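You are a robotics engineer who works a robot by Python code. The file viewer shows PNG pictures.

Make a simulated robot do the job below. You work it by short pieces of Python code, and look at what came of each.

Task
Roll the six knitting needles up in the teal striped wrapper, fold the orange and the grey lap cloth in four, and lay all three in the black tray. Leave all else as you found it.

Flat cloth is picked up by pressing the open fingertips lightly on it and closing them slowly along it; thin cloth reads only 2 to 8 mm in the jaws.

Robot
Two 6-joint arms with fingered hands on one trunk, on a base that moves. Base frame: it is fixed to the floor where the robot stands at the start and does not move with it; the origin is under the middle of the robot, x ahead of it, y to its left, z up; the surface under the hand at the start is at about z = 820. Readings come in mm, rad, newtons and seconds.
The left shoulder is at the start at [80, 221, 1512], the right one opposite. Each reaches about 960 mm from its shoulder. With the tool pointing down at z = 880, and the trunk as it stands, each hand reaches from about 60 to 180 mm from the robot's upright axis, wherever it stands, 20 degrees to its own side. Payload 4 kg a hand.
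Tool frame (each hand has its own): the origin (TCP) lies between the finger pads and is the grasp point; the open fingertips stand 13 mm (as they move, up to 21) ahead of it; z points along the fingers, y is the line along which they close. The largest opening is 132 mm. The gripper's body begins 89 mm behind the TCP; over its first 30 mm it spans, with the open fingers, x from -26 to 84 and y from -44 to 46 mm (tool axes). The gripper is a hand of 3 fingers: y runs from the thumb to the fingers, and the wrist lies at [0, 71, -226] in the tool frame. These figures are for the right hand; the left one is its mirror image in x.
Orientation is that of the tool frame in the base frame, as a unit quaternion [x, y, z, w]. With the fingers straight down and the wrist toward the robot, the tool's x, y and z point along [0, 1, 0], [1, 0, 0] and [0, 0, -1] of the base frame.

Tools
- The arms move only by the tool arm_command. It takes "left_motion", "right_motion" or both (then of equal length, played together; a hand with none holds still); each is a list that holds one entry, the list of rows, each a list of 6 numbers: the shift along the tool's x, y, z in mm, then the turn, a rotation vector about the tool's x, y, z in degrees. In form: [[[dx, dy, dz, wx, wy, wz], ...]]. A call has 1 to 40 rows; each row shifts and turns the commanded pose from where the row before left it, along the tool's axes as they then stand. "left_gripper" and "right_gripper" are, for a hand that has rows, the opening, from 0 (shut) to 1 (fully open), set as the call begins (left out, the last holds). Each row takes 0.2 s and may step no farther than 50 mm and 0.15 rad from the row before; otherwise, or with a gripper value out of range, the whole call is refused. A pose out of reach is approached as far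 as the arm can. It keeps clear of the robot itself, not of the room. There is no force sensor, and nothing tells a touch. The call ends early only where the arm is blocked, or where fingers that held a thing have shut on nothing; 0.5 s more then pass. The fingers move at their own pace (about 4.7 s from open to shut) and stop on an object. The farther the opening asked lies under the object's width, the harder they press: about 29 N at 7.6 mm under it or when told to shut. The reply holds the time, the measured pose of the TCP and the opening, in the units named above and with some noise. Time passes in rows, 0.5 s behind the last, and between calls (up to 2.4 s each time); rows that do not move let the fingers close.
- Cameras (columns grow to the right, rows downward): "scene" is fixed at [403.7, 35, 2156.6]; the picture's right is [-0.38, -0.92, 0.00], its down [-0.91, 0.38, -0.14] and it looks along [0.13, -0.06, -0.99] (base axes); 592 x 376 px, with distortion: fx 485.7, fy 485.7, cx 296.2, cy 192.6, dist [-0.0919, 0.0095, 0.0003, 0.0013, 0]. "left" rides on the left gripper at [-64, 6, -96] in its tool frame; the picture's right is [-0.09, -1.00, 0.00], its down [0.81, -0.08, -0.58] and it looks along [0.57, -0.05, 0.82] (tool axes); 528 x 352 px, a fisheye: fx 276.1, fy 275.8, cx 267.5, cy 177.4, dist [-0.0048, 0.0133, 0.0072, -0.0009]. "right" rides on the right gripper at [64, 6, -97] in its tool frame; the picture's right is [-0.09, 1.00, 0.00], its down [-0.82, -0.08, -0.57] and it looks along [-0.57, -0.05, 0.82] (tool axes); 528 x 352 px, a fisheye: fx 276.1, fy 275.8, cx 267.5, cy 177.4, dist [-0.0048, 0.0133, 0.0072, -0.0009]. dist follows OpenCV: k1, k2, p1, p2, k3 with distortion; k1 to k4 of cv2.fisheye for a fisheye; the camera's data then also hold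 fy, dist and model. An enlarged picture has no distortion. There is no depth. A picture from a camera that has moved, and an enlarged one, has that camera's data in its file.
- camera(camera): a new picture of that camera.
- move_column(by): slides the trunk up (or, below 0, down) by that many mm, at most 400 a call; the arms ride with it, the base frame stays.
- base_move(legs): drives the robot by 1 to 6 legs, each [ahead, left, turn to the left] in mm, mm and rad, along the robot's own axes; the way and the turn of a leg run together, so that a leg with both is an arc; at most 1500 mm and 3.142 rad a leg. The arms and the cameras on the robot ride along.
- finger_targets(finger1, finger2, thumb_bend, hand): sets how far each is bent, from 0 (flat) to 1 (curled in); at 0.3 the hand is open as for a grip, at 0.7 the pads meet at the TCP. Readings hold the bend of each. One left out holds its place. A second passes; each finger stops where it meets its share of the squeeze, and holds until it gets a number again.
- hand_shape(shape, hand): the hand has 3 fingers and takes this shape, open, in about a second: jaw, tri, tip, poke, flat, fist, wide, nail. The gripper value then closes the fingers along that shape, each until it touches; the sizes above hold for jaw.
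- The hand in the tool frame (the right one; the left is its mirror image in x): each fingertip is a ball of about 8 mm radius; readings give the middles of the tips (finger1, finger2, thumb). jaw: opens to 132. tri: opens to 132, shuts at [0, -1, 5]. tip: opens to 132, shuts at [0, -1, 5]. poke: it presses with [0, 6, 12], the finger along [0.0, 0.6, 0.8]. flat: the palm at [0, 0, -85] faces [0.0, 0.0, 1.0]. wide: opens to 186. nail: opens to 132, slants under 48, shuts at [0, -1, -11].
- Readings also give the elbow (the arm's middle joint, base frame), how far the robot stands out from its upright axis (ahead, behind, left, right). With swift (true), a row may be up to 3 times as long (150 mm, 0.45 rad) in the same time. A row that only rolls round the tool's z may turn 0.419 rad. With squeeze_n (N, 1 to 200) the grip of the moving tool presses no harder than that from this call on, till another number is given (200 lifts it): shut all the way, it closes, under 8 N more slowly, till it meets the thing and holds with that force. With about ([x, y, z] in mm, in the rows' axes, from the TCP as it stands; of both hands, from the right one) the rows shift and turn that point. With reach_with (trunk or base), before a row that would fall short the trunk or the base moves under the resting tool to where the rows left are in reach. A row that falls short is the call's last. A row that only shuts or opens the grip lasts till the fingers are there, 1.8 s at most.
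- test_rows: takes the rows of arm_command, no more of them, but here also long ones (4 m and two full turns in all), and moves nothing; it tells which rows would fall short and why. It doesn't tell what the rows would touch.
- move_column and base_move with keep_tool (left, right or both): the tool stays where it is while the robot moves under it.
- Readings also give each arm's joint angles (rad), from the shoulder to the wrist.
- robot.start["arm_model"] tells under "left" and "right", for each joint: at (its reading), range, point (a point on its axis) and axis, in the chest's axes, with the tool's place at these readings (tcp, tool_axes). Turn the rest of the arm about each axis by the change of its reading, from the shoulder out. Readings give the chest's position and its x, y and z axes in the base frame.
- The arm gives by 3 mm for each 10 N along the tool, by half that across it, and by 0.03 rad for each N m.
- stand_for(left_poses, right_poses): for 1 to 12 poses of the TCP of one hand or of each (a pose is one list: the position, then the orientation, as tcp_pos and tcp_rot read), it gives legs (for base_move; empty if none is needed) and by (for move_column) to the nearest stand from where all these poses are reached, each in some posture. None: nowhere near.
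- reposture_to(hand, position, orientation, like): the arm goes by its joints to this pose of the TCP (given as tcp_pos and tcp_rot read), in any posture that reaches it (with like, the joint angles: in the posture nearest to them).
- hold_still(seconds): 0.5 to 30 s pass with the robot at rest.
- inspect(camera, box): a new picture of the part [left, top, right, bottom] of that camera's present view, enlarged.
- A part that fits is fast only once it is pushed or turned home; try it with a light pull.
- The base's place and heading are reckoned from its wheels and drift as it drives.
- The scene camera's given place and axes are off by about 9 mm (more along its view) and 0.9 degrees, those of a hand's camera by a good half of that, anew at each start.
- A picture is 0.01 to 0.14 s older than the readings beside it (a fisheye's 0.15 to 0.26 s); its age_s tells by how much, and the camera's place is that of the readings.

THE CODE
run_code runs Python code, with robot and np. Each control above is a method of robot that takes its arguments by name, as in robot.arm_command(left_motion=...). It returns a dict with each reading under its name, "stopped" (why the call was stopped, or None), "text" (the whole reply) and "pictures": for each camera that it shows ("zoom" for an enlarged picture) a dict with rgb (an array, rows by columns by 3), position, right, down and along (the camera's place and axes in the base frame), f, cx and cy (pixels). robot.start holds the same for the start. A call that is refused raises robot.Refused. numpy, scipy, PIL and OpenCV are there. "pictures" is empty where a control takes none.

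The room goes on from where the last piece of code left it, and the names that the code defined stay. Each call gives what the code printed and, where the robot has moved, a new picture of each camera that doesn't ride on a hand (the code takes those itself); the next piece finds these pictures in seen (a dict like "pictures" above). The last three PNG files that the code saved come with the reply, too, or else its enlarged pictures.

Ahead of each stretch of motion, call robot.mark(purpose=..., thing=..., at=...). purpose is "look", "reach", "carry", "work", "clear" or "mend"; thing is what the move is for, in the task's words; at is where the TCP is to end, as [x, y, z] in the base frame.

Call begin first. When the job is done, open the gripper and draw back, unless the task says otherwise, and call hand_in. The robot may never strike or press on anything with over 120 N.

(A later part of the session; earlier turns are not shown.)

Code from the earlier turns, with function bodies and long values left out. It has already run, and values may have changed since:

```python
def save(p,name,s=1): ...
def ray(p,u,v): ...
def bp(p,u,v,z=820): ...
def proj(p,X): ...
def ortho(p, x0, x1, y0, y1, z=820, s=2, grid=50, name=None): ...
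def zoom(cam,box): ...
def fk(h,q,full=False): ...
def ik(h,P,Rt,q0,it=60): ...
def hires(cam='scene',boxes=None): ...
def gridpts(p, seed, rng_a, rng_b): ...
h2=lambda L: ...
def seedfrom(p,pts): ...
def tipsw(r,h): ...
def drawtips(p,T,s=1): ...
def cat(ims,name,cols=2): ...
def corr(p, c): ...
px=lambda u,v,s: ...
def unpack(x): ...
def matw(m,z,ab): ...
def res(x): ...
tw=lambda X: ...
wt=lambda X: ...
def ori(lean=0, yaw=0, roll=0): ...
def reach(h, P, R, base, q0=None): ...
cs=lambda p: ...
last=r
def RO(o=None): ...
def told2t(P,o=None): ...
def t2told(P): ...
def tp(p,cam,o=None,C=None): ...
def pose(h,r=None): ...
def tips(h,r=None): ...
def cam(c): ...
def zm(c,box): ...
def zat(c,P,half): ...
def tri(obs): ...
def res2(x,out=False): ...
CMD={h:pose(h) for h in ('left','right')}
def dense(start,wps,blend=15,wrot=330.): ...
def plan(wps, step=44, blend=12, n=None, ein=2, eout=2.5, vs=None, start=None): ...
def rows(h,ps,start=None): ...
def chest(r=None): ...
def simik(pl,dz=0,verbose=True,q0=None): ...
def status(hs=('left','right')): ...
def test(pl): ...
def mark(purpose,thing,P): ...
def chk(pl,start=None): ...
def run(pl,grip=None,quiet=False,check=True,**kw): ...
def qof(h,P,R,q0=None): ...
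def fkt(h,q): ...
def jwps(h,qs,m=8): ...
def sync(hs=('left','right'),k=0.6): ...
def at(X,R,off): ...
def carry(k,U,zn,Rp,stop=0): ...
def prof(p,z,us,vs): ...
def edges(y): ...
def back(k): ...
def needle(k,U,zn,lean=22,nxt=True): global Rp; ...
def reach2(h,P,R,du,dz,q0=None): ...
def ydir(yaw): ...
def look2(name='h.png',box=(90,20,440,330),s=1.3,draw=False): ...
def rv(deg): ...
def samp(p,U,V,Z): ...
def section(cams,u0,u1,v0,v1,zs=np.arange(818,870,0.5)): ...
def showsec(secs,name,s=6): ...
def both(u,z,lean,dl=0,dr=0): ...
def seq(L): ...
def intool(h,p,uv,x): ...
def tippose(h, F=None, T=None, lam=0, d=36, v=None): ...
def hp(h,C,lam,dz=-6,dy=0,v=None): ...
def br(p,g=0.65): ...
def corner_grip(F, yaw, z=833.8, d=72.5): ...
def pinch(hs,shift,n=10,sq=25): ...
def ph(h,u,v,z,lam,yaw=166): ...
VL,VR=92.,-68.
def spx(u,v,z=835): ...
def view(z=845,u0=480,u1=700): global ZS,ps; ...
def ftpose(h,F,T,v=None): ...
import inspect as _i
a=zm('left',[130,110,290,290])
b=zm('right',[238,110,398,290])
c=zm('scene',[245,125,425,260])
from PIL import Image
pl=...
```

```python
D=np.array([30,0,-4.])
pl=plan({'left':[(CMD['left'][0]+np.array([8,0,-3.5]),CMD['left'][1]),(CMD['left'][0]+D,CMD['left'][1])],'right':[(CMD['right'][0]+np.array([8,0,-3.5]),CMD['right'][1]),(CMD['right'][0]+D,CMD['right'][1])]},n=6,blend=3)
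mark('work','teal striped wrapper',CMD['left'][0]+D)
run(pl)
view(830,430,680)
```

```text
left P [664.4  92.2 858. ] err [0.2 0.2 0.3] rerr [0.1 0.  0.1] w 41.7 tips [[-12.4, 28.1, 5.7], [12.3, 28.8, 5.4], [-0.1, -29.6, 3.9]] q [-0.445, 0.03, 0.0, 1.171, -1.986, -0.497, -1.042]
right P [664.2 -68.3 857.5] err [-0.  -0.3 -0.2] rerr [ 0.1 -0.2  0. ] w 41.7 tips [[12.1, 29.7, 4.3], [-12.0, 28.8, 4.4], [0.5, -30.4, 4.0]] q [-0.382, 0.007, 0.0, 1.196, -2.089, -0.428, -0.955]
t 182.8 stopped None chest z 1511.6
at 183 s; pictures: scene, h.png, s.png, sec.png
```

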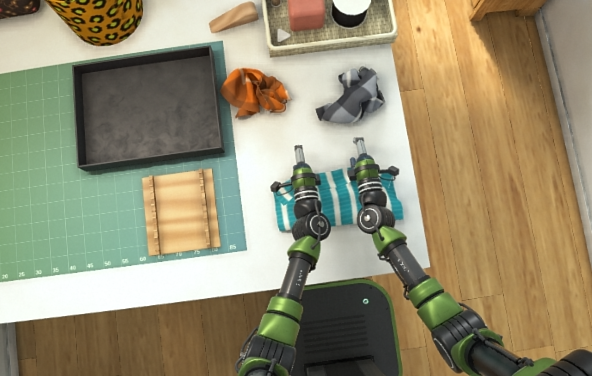

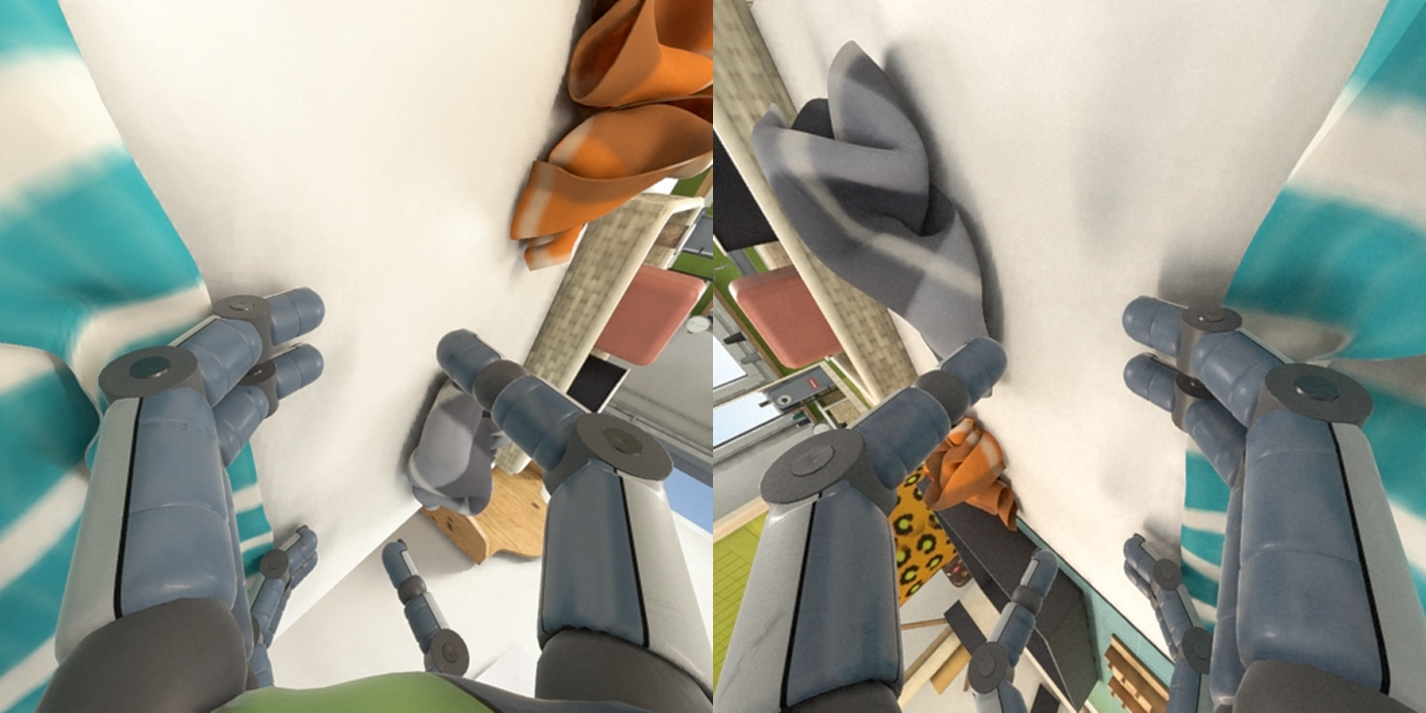

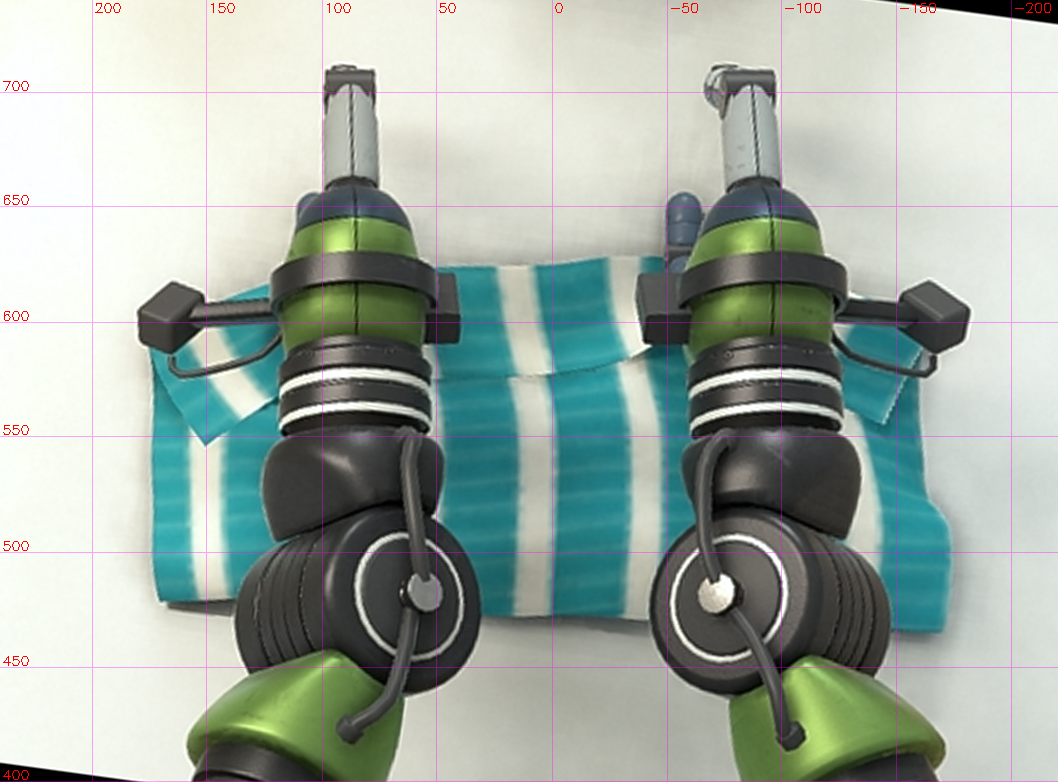

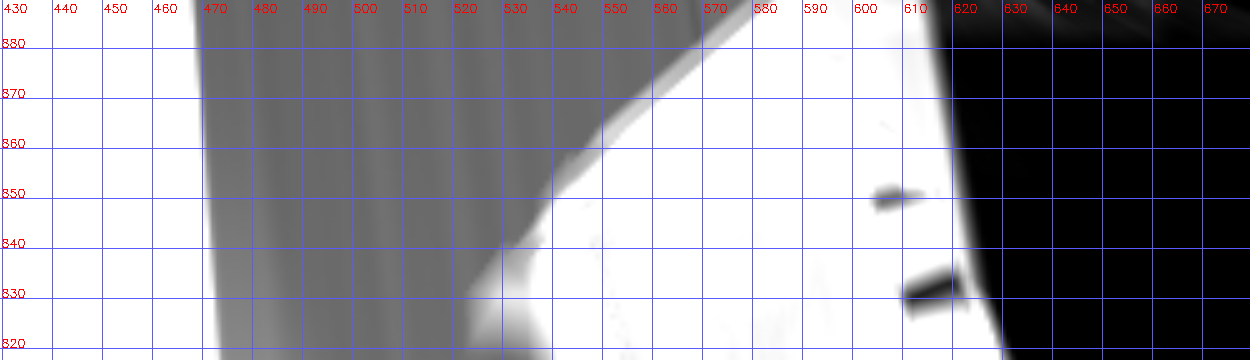

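```python
print(VL,VR)
def hv(h,u,z,lam,v=None):
    v = (VL if h=='left' else VR) if v is None else v
    return (np.array([u,v,z],float), ori(lam,-180 if h=='left' else 180))
print(np.round(hv('left',664,858,-42)[1]-CMD['left'][1],3))
wp={h:[hv(h,660,885,-38),hv(h,590,895,-18),hv(h,uu,878,0)] for h,uu in (('left',518),('right',514))}
pl=plan(wp,blend=20)
mark('reach','teal striped wrapper',wp['left'][-1][0])
run(pl,{'left':96,'right':96})
view(835,430,680)
```

```text
92.0 -68.0
[[-0. -0.  0.]
 [ 0. -0. -0.]
 [ 0.  0. -0.]]
left P [517.8  92.1 878.4] err [-0.2  0.1  0.4] rerr [ 0.  -0.2  0.1] w 96.3 tips [[-11.4, 55.5, 4.9], [11.3, 55.7, 6.2], [0.0, -56.3, 4.1]] q [-0.463, -0.103, 0.0, 1.696, -0.363, -0.981, -2.56]
right P [514.1 -68.1 878.2] err [ 0.1 -0.1  0.2] rerr [0.1 0.1 0. ] w 95.7 tips [[12.1, 56.7, 5.0], [-11.5, 56.0, 5.2], [0.1, -56.2, 4.6]] q [-0.4, -0.134, 0.0, 1.726, -0.302, -0.955, -2.656]
t 185.0 stopped None chest z 1511.6
at 185 s; pictures: scene, h.png, s.png, sec.png
```

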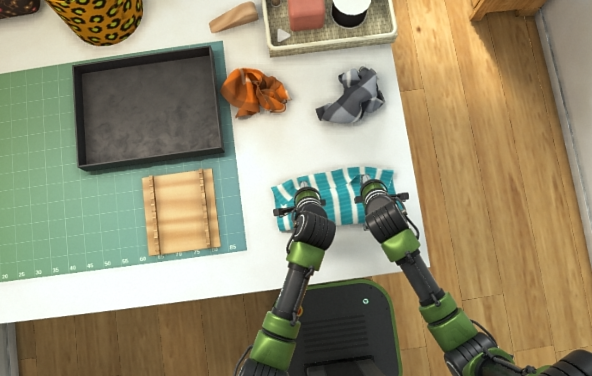

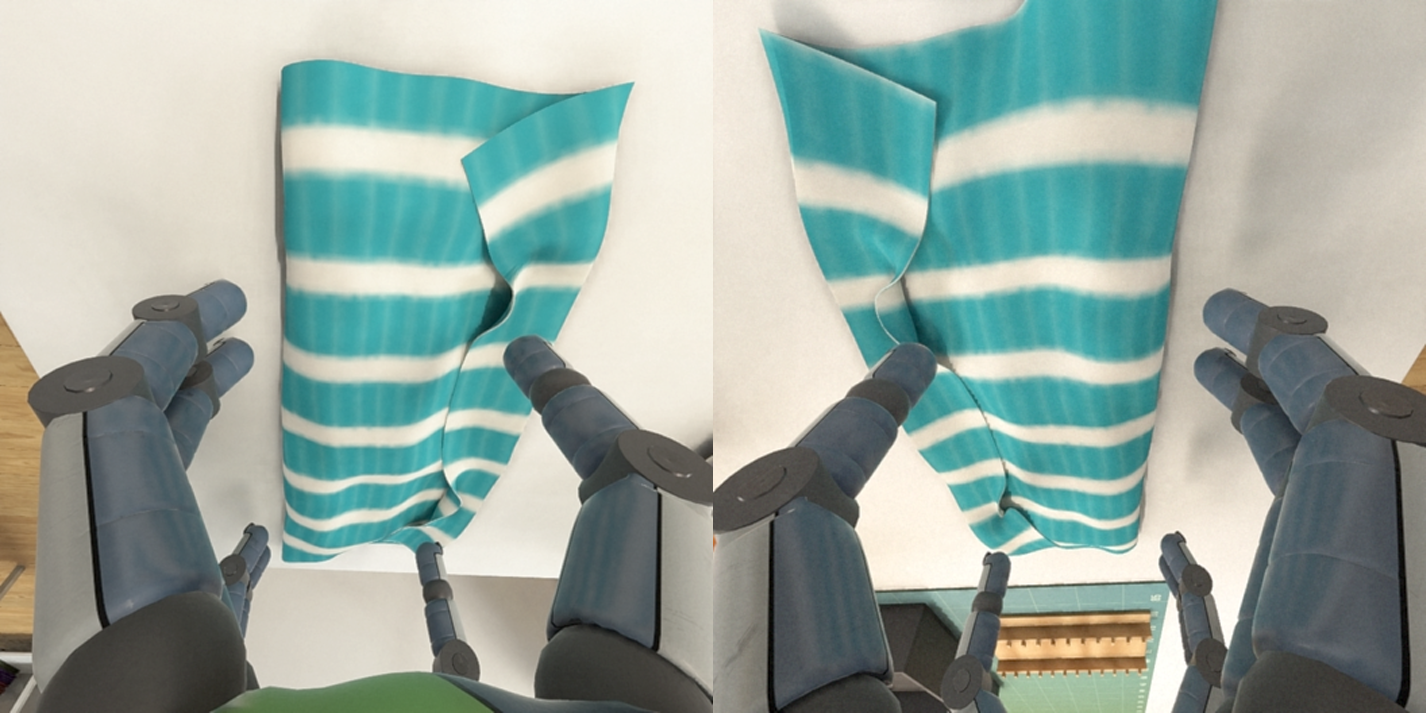

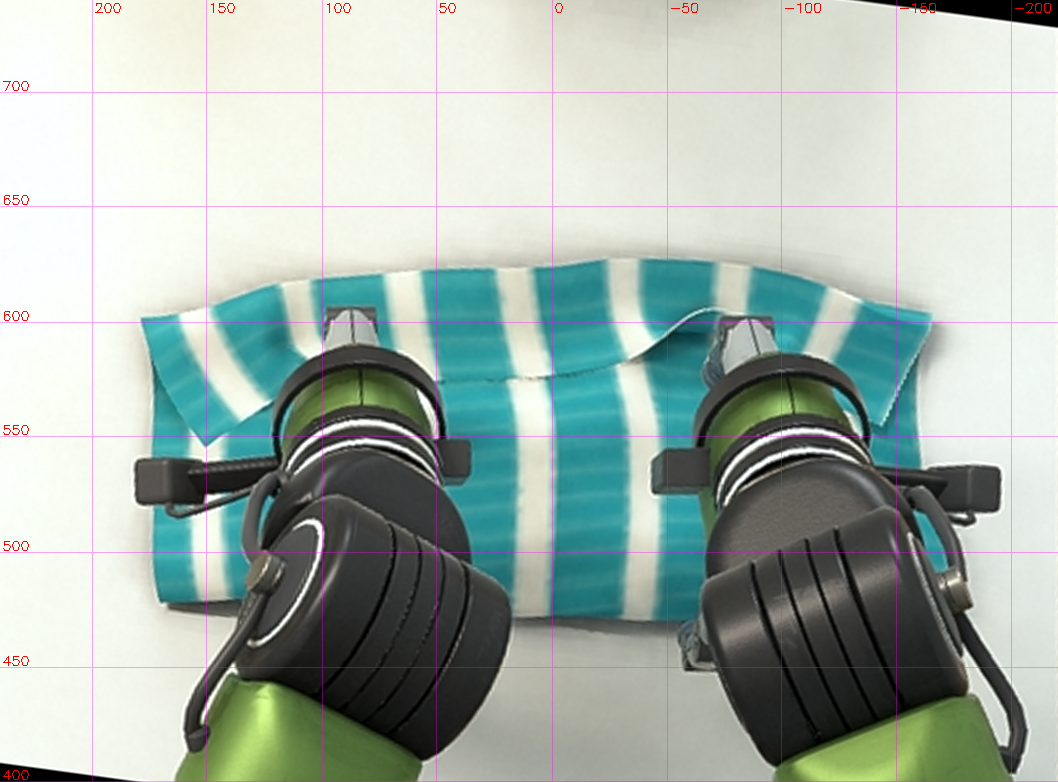

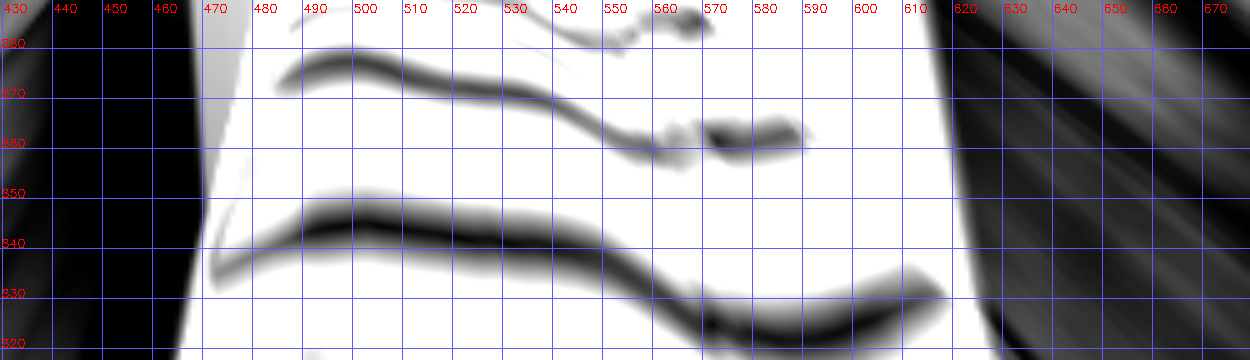

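```python
wp={h:[hv(h,uu,860,0),hv(h,uu,836,0)] for h,uu in (('left',511),('right',510))}
pl=plan(wp,blend=8,n=6)
mark('reach','teal striped wrapper',wp['left'][-1][0])
run(pl,{'left':96,'right':96})
view(835,430,680)
```

```text
left P [511.   92.3 836.2] err [-0.   0.3  0.2] rerr [ 0.1 -0.1  0. ] w 96.3 tips [[-11.4, 55.5, 4.9], [11.3, 55.7, 6.2], [0.0, -56.3, 4.1]] q [-0.471, -0.103, 0.0, 1.571, -0.405, -0.869, -2.492]
right P [510.1 -68.1 836.3] err [ 0.1 -0.1  0.3] rerr [ 0.1  0.1 -0.1] w 95.7 tips [[12.1, 56.7, 5.0], [-11.5, 56.0, 5.2], [0.1, -56.2, 4.6]] q [-0.405, -0.126, 0.0, 1.595, -0.337, -0.84, -2.601]
t 186.6 stopped None chest z 1511.6
at 187 s; pictures: scene, h.png, s.png, sec.png
```

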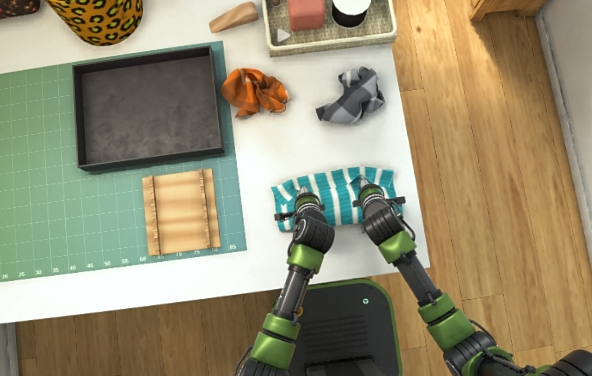

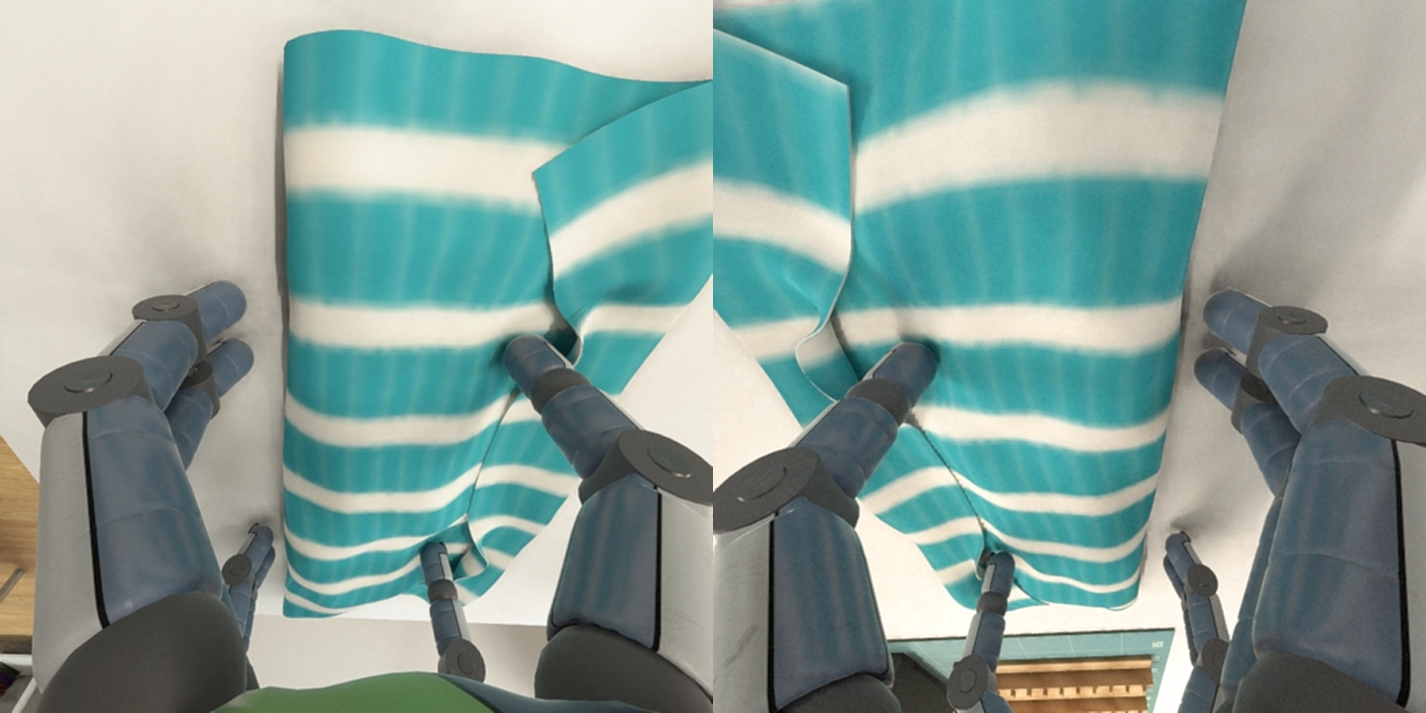

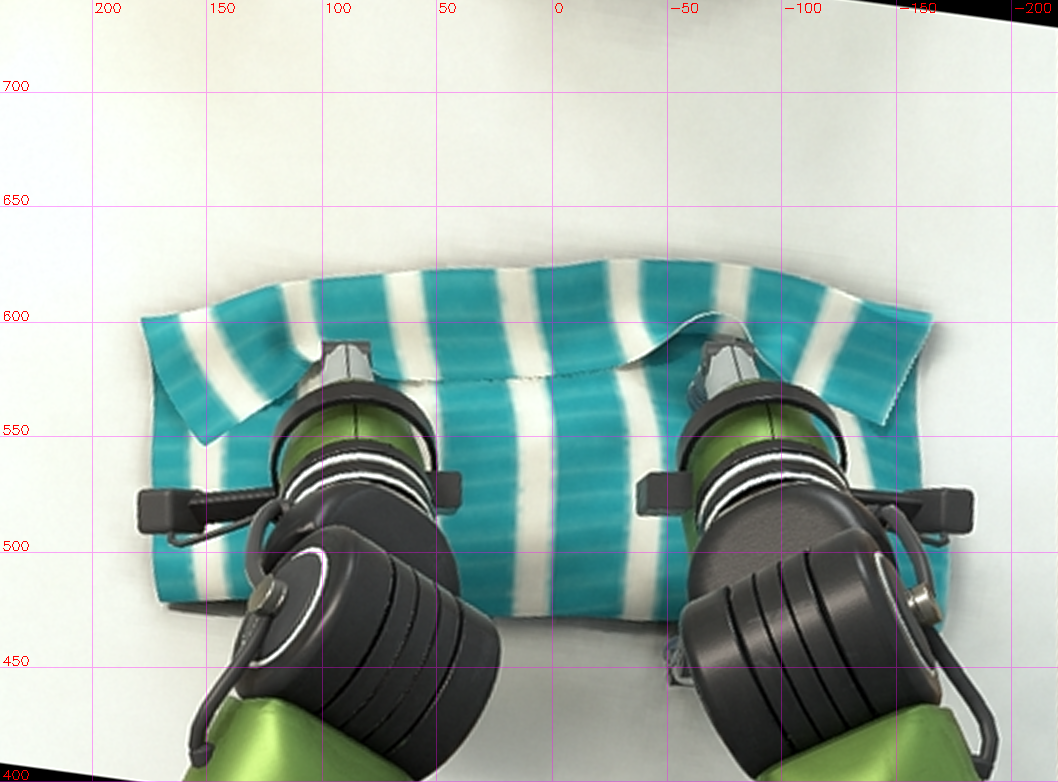

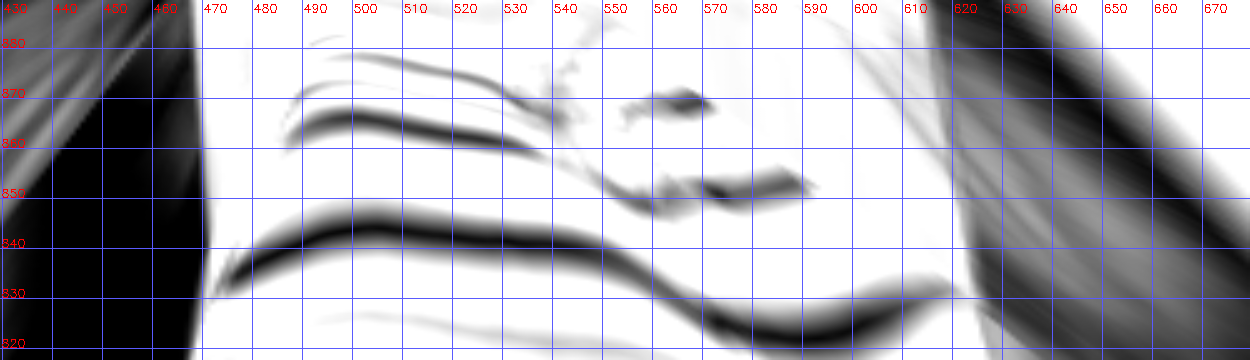

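```python
wp={h:[hv(h,uu,835.7,0)] for h,uu in (('left',514),('right',512))}
pl=plan(wp,n=12)
mark('work','teal striped wrapper',wp['left'][-1][0])
run(pl,{'left':28,'right':28},squeeze_n=12)
view(845,430,680)
```

```text
left P [514.9  91.5 839.7] err [ 0.9 -0.5  4. ] rerr [-0.1 -0.3  0.1] w 33.3 tips [[-12.0, 21.7, 3.3], [11.9, 25.3, 4.9], [-0.3, -22.1, 3.5]] q [-0.468, -0.096, 0.0, 1.573, -0.4, -0.871, -2.499]
right P [511.8 -67.9 836.8] err [-0.2  0.1  1.1] rerr [ 0.1  0.1 -0.1] w 24.6 tips [[11.4, 20.5, 5.0], [-11.6, 18.8, 5.0], [0.1, -21.0, 3.3]] q [-0.403, -0.12, 0.0, 1.59, -0.335, -0.841, -2.602]
t 190.4 stopped None chest z 1511.6
at 192 s; pictures: scene, h.png, s.png, sec.png
```

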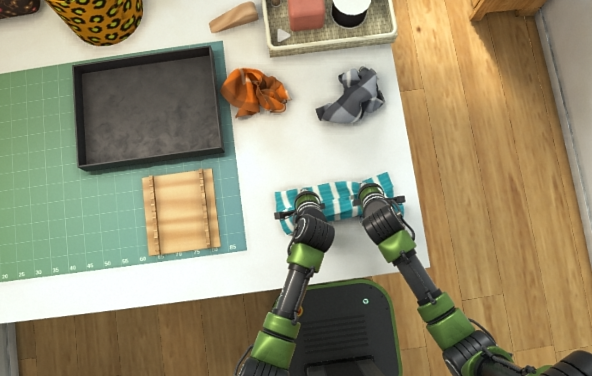

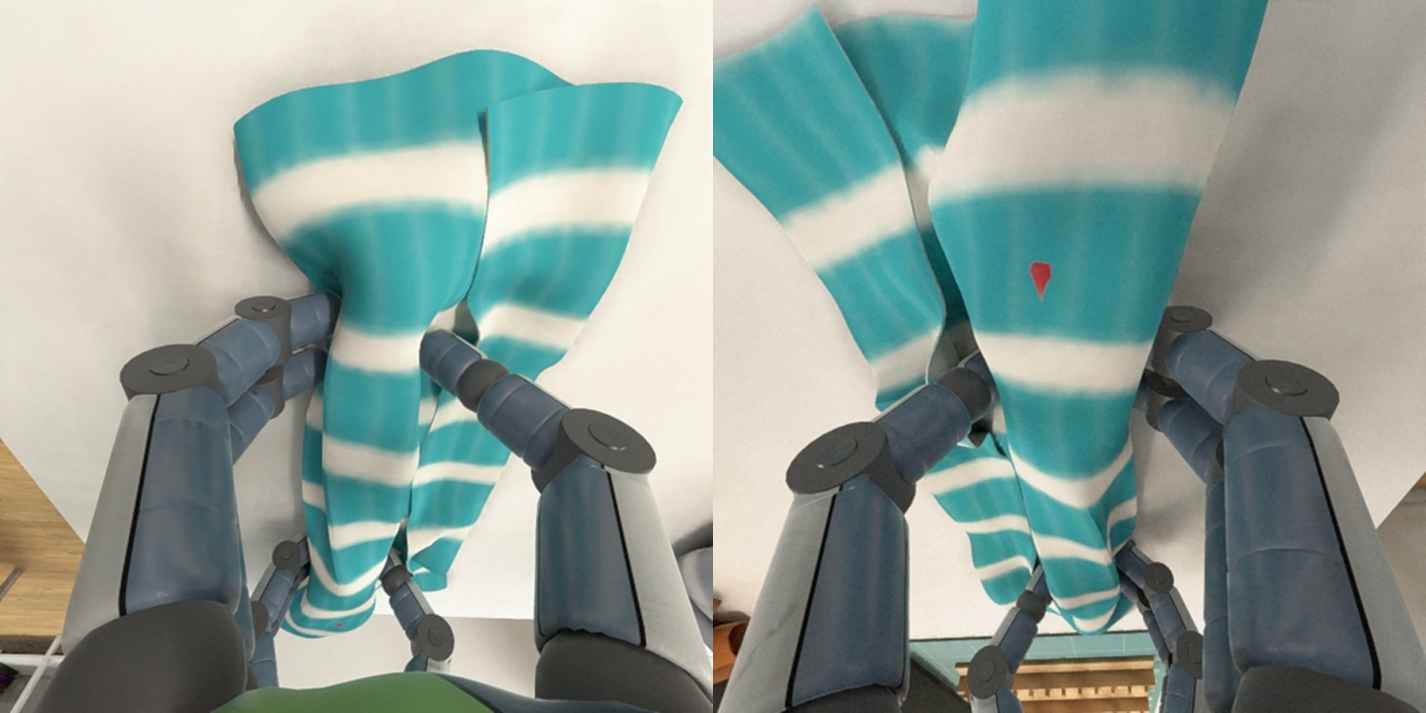

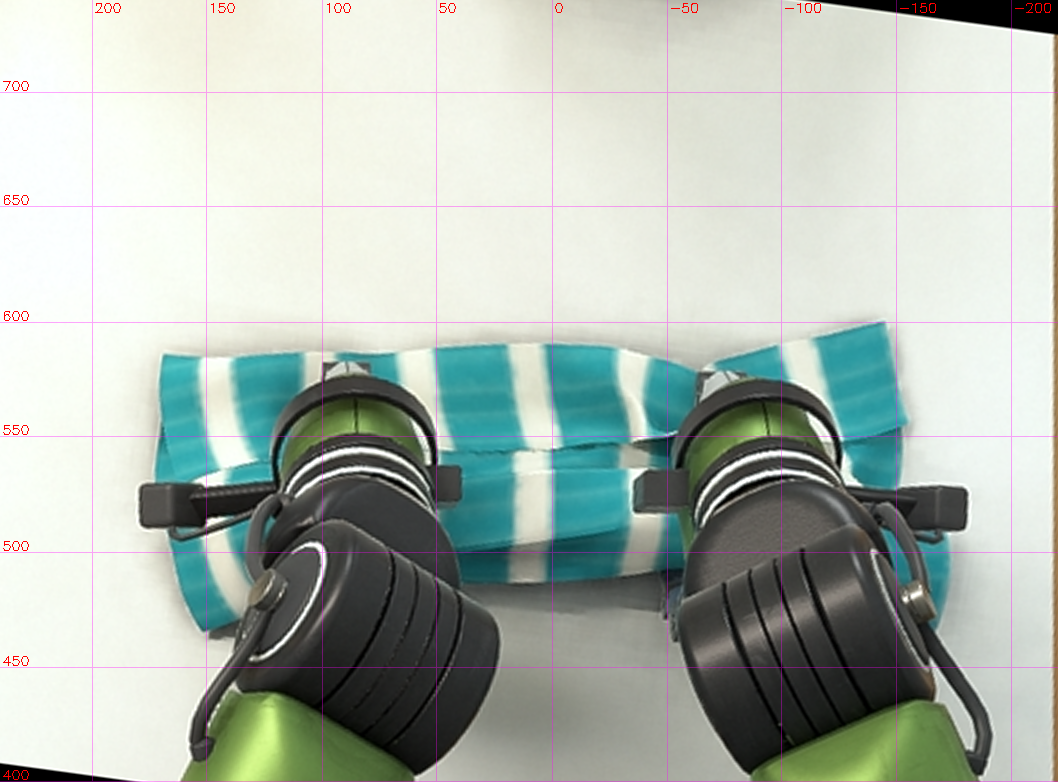

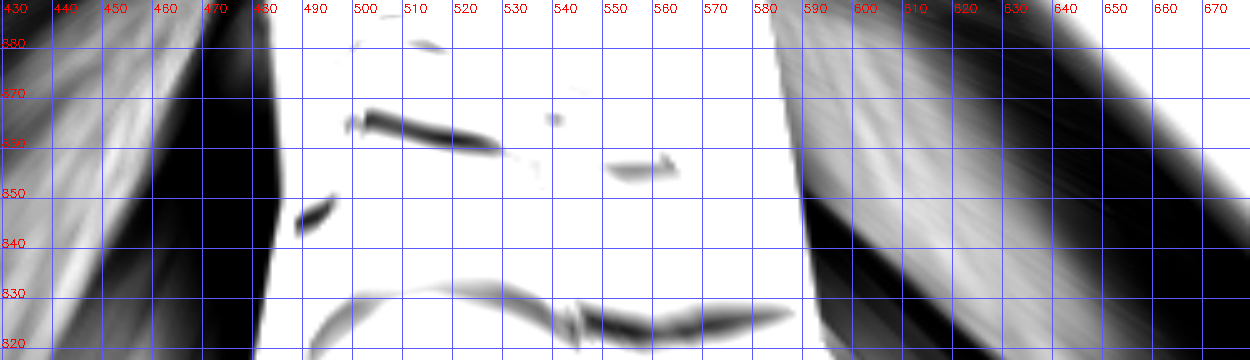

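```python
a=zm('left',[150,60,390,300]); b=zm('right',[138,60,378,300])
pl_=cam('left'); pr_=cam('right')
Lh=pose('left')[0]; Rh=pose('right')[0]
c=zat('right',[515,92,835],28); d=zat('left',[512,-68,835],28)
print(type(c))
cat([a['rgb'],b['rgb'],c['rgb'],d['rgb']],'h.png')
c=zm('scene',[255,150,415,250]); Image.fromarray(c['rgb']).resize((1184,740),Image.LANCZOS).save('s.png')
print(tips('left'),tips('right'))
```

```text
<class 'dict'>
[[493.211 103.454 836.246]
 [489.672  79.543 834.673]
 [537.037  91.848 836.332]] [[491.253 -79.25  831.819]
 [493.005 -56.254 831.844]
 [532.781 -68.045 833.466]]
at 197 s; pictures: h.png, s.png
```

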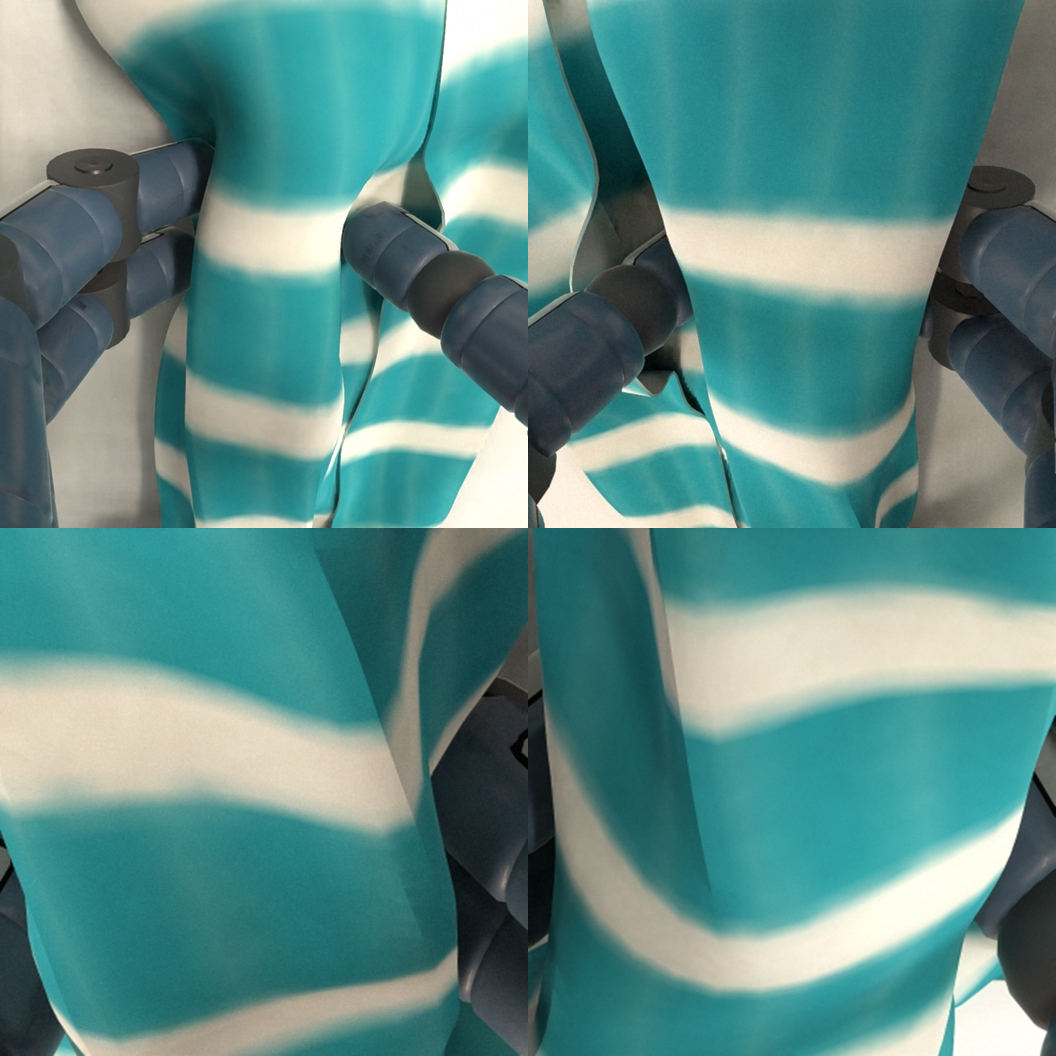

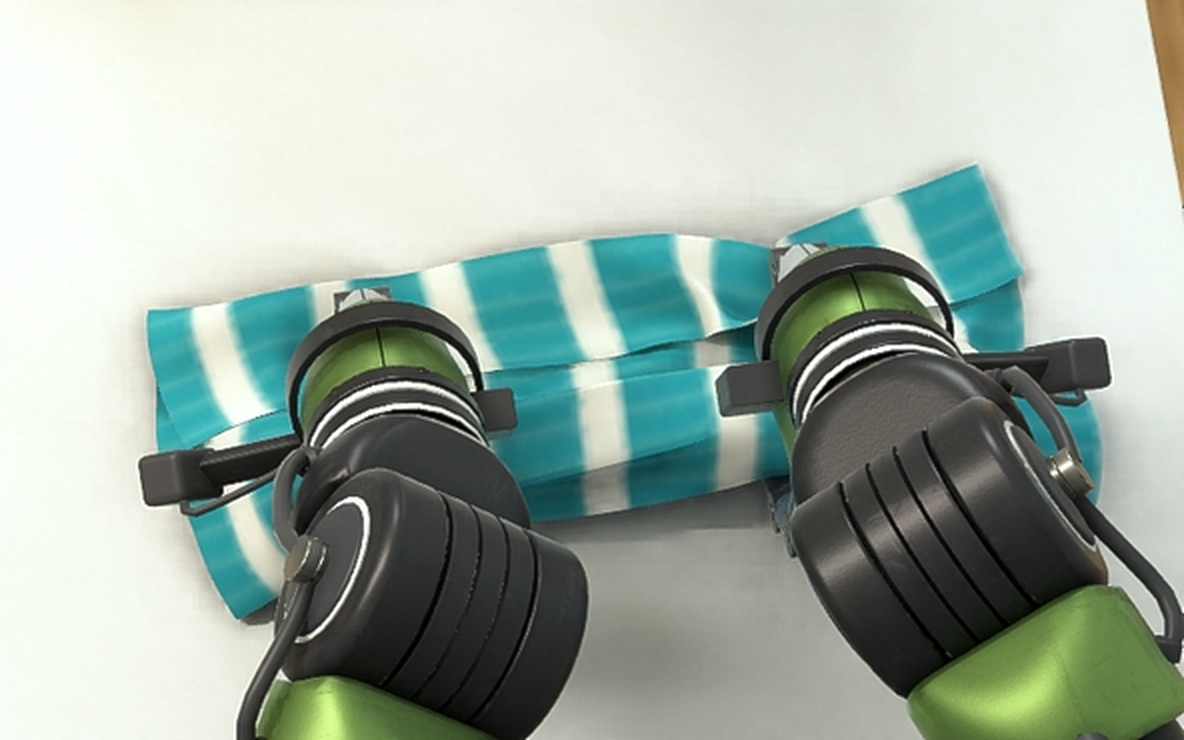

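```python
def hf(h,Fu,Fz,lam,yF=21.,v=None):
    v = (VL if h=='left' else VR) if v is None else v
    R=ori(lam,-180 if h=='left' else 180)
    return (np.array([Fu,v,Fz],float)-R@np.array([0,yF,4.7]),R)
print(hf('left',493,831,0)[0],CMD['left'][0])
wp={'left':[hf('left',493,833,-12),hf('left',493,838,-28),hf('left',494,843,-45)],
    'right':[hf('right',491,832,-12),hf('right',492,838,-28),hf('right',494,843,-45)]}
pl=plan(wp,n=10,blend=3)
mark('work','teal striped wrapper',wp['left'][-1][0])
run(pl)
view(845,430,680)
```

```text
[514.   92.  835.7] [514.   92.  835.7]
left P [505.2  92.4 862. ] err [-0.3  0.4  0.8] rerr [ 0.2 -0.1 -0.2] w 24.9 tips [[-12.6, 19.5, 5.1], [11.7, 21.3, 5.1], [0.3, -19.4, 3.0]] q [-0.777, -0.314, 0.0, 1.473, -1.854, -0.822, -1.084]
right P [505.1 -67.6 862. ] err [-0.5  0.4  0.8] rerr [-0.1  0.1  0.1] w 24.3 tips [[12.1, 18.7, 5.2], [-12.2, 20.3, 4.9], [0.1, -22.0, 3.7]] q [-0.682, -0.353, 0.0, 1.501, -1.939, -0.726, -1.026]
t 200.2 stopped None chest z 1511.6
at 201 s; pictures: scene, h.png, s.png, sec.png
```

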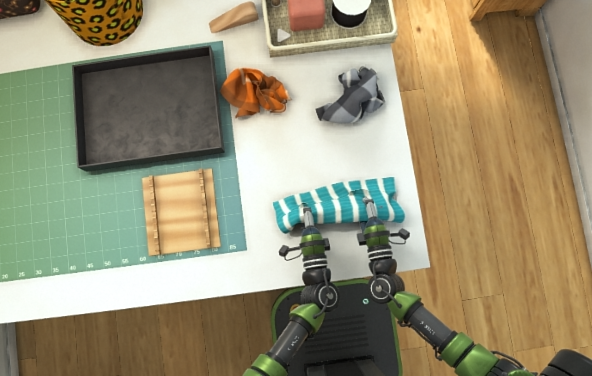

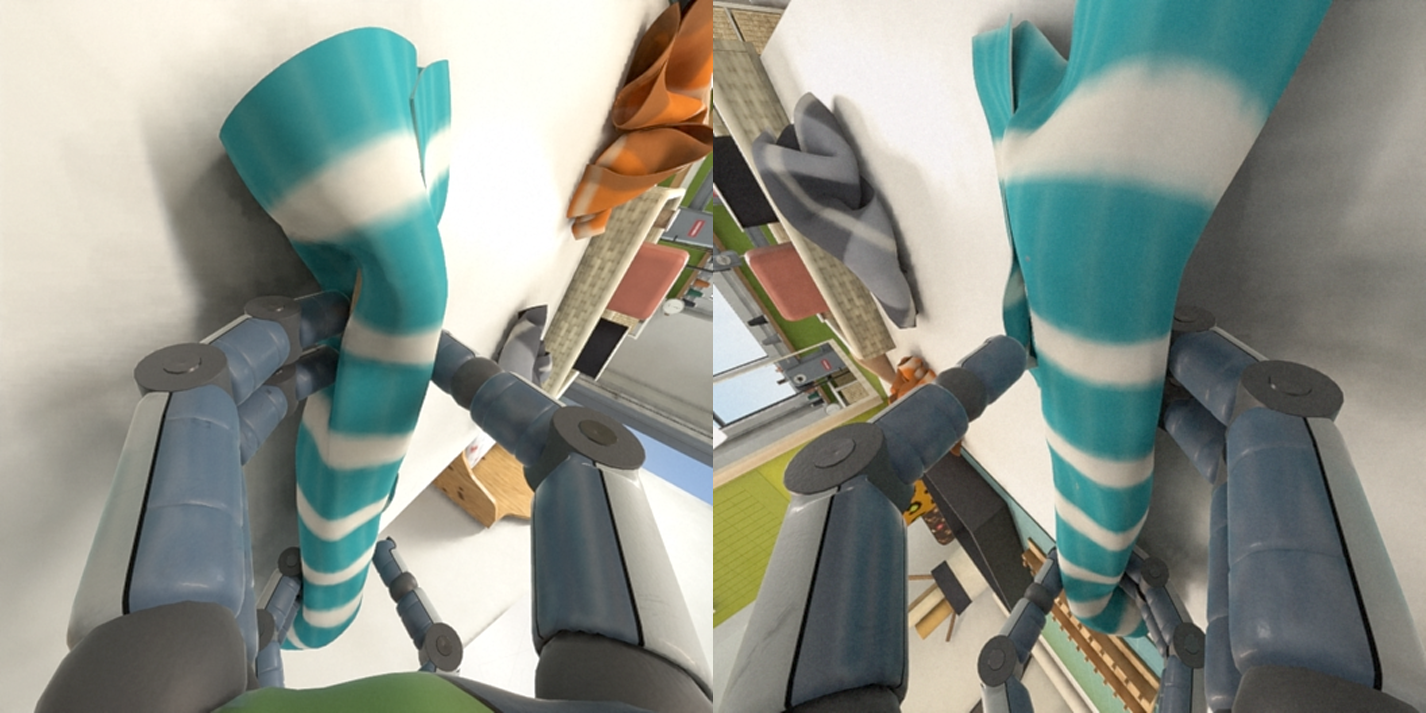

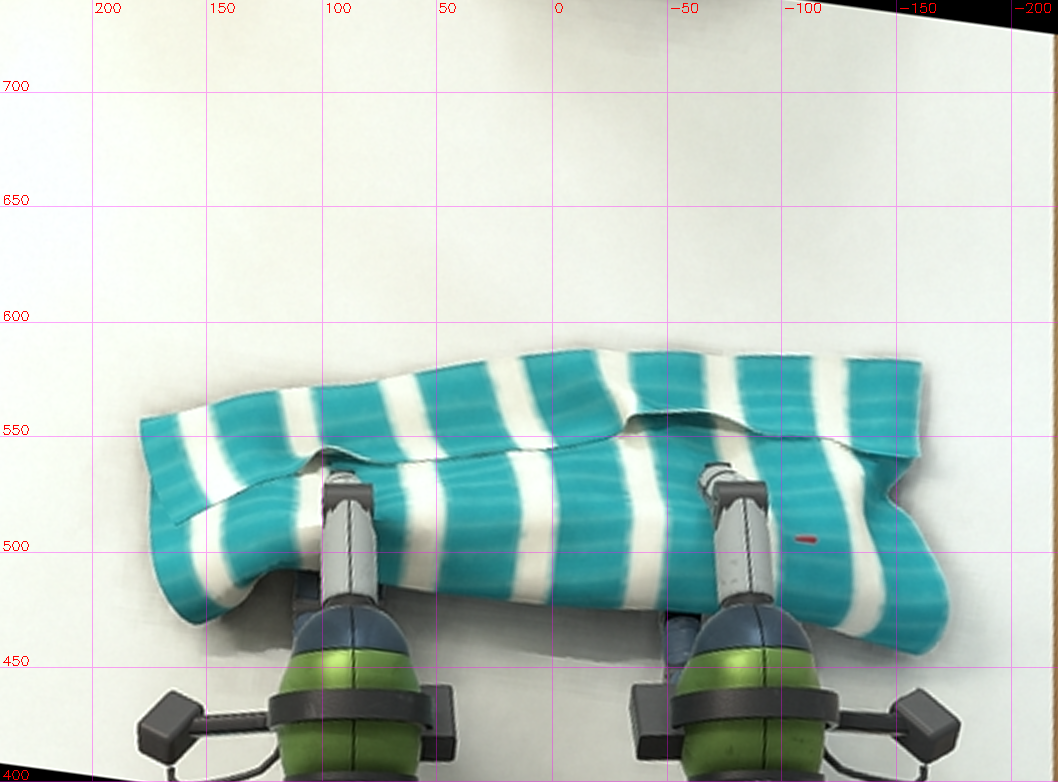

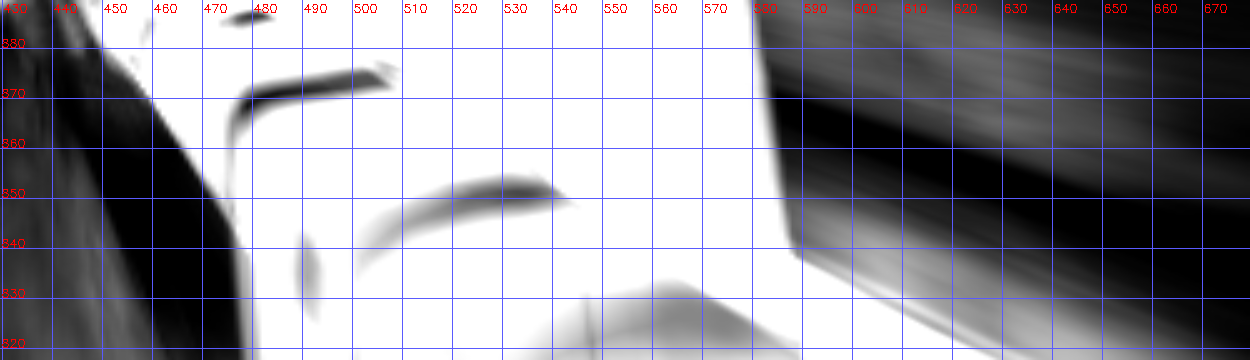

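```python
wp={h:[hf(h,494,845,-45)] for h in ('left','right')}
pl=plan(wp,n=3)
mark('work','teal striped wrapper',wp['left'][-1][0])
run(pl,{'left':18,'right':18},squeeze_n=12)
view(845,430,680)
print(last['text'])
```

```text
left P [505.4  92.7 863.7] err [-0.1  0.7  0.5] rerr [ 0.1 -0.1 -0.1] w 17.4 tips [[-12.4, 13.6, 4.6], [11.5, 15.8, 3.6], [0.1, -13.7, 2.8]] q [-0.775, -0.318, 0.0, 1.482, -1.848, -0.819, -1.093]
right P [505.4 -67.6 863.5] err [-0.2  0.4  0.3] rerr [-0.1  0.2  0.2] w 17.1 tips [[11.6, 17.0, 5.1], [-10.5, 17.1, 4.6], [-0.2, -18.4, 4.3]] q [-0.681, -0.354, 0.0, 1.51, -1.934, -0.723, -1.035]
t 202.3 stopped None chest z 1511.6
time_s: 202.3
left_tcp_pos: [513.4, -50.3, 863.7]
left_tcp_rot: [-0.557, 0.737, -0.305, 0.232]
left_grip_width: 17.4
left_shape: jaw
left_bend: [0.67, 0.66, 0.66]
left_fingertips: [[-12.4, 13.6, 4.6], [11.5, 15.8, 3.6], [0.1, -13.7, 2.8]]
left_joint angles: [-0.775, -0.318, 0.0, 1.482, -1.848, -0.819, -1.093]
left_elbow: [165.0, 268.0, 1144.0]
right_tcp_pos: [469.9, -204.6, 863.5]
right_tcp_rot: [-0.56, 0.736, -0.304, 0.23]
right_grip_width: 17.1
right_shape: jaw
right_bend: [0.64, 0.65, 0.65]
right_fingertips: [[11.6, 17.0, 5.1], [-10.5, 17.1, 4.6], [-0.2, -18.4, 4.3]]
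right_joint angles: [-0.681, -0.354, 0.0, 1.51, -1.934, -0.723, -1.035]
right_elbow: [-7.0, -263.0, 1147.0]
left joints allow a turn about the tool's z of: [0.698, -5.061]
right joints allow a turn about the tool's z of: [5.236, -0.524]
trunk travel left (down, up): [-764.0, 76.0]
robot x, y, heading: [67.1, 10.1, -0.282]
stands out: [470.0, 290.0, 360.0, 360.0]
chest position: [66.6, 7.5, 1511.6]
chest axes: [[0.9599, -0.2802, -0.0007], [0.2802, 0.9599, 0.0001], [0.0007, -0.0003, 1.0]]
at 203 s; pictures: scene, h.png, s.png, sec.png
```

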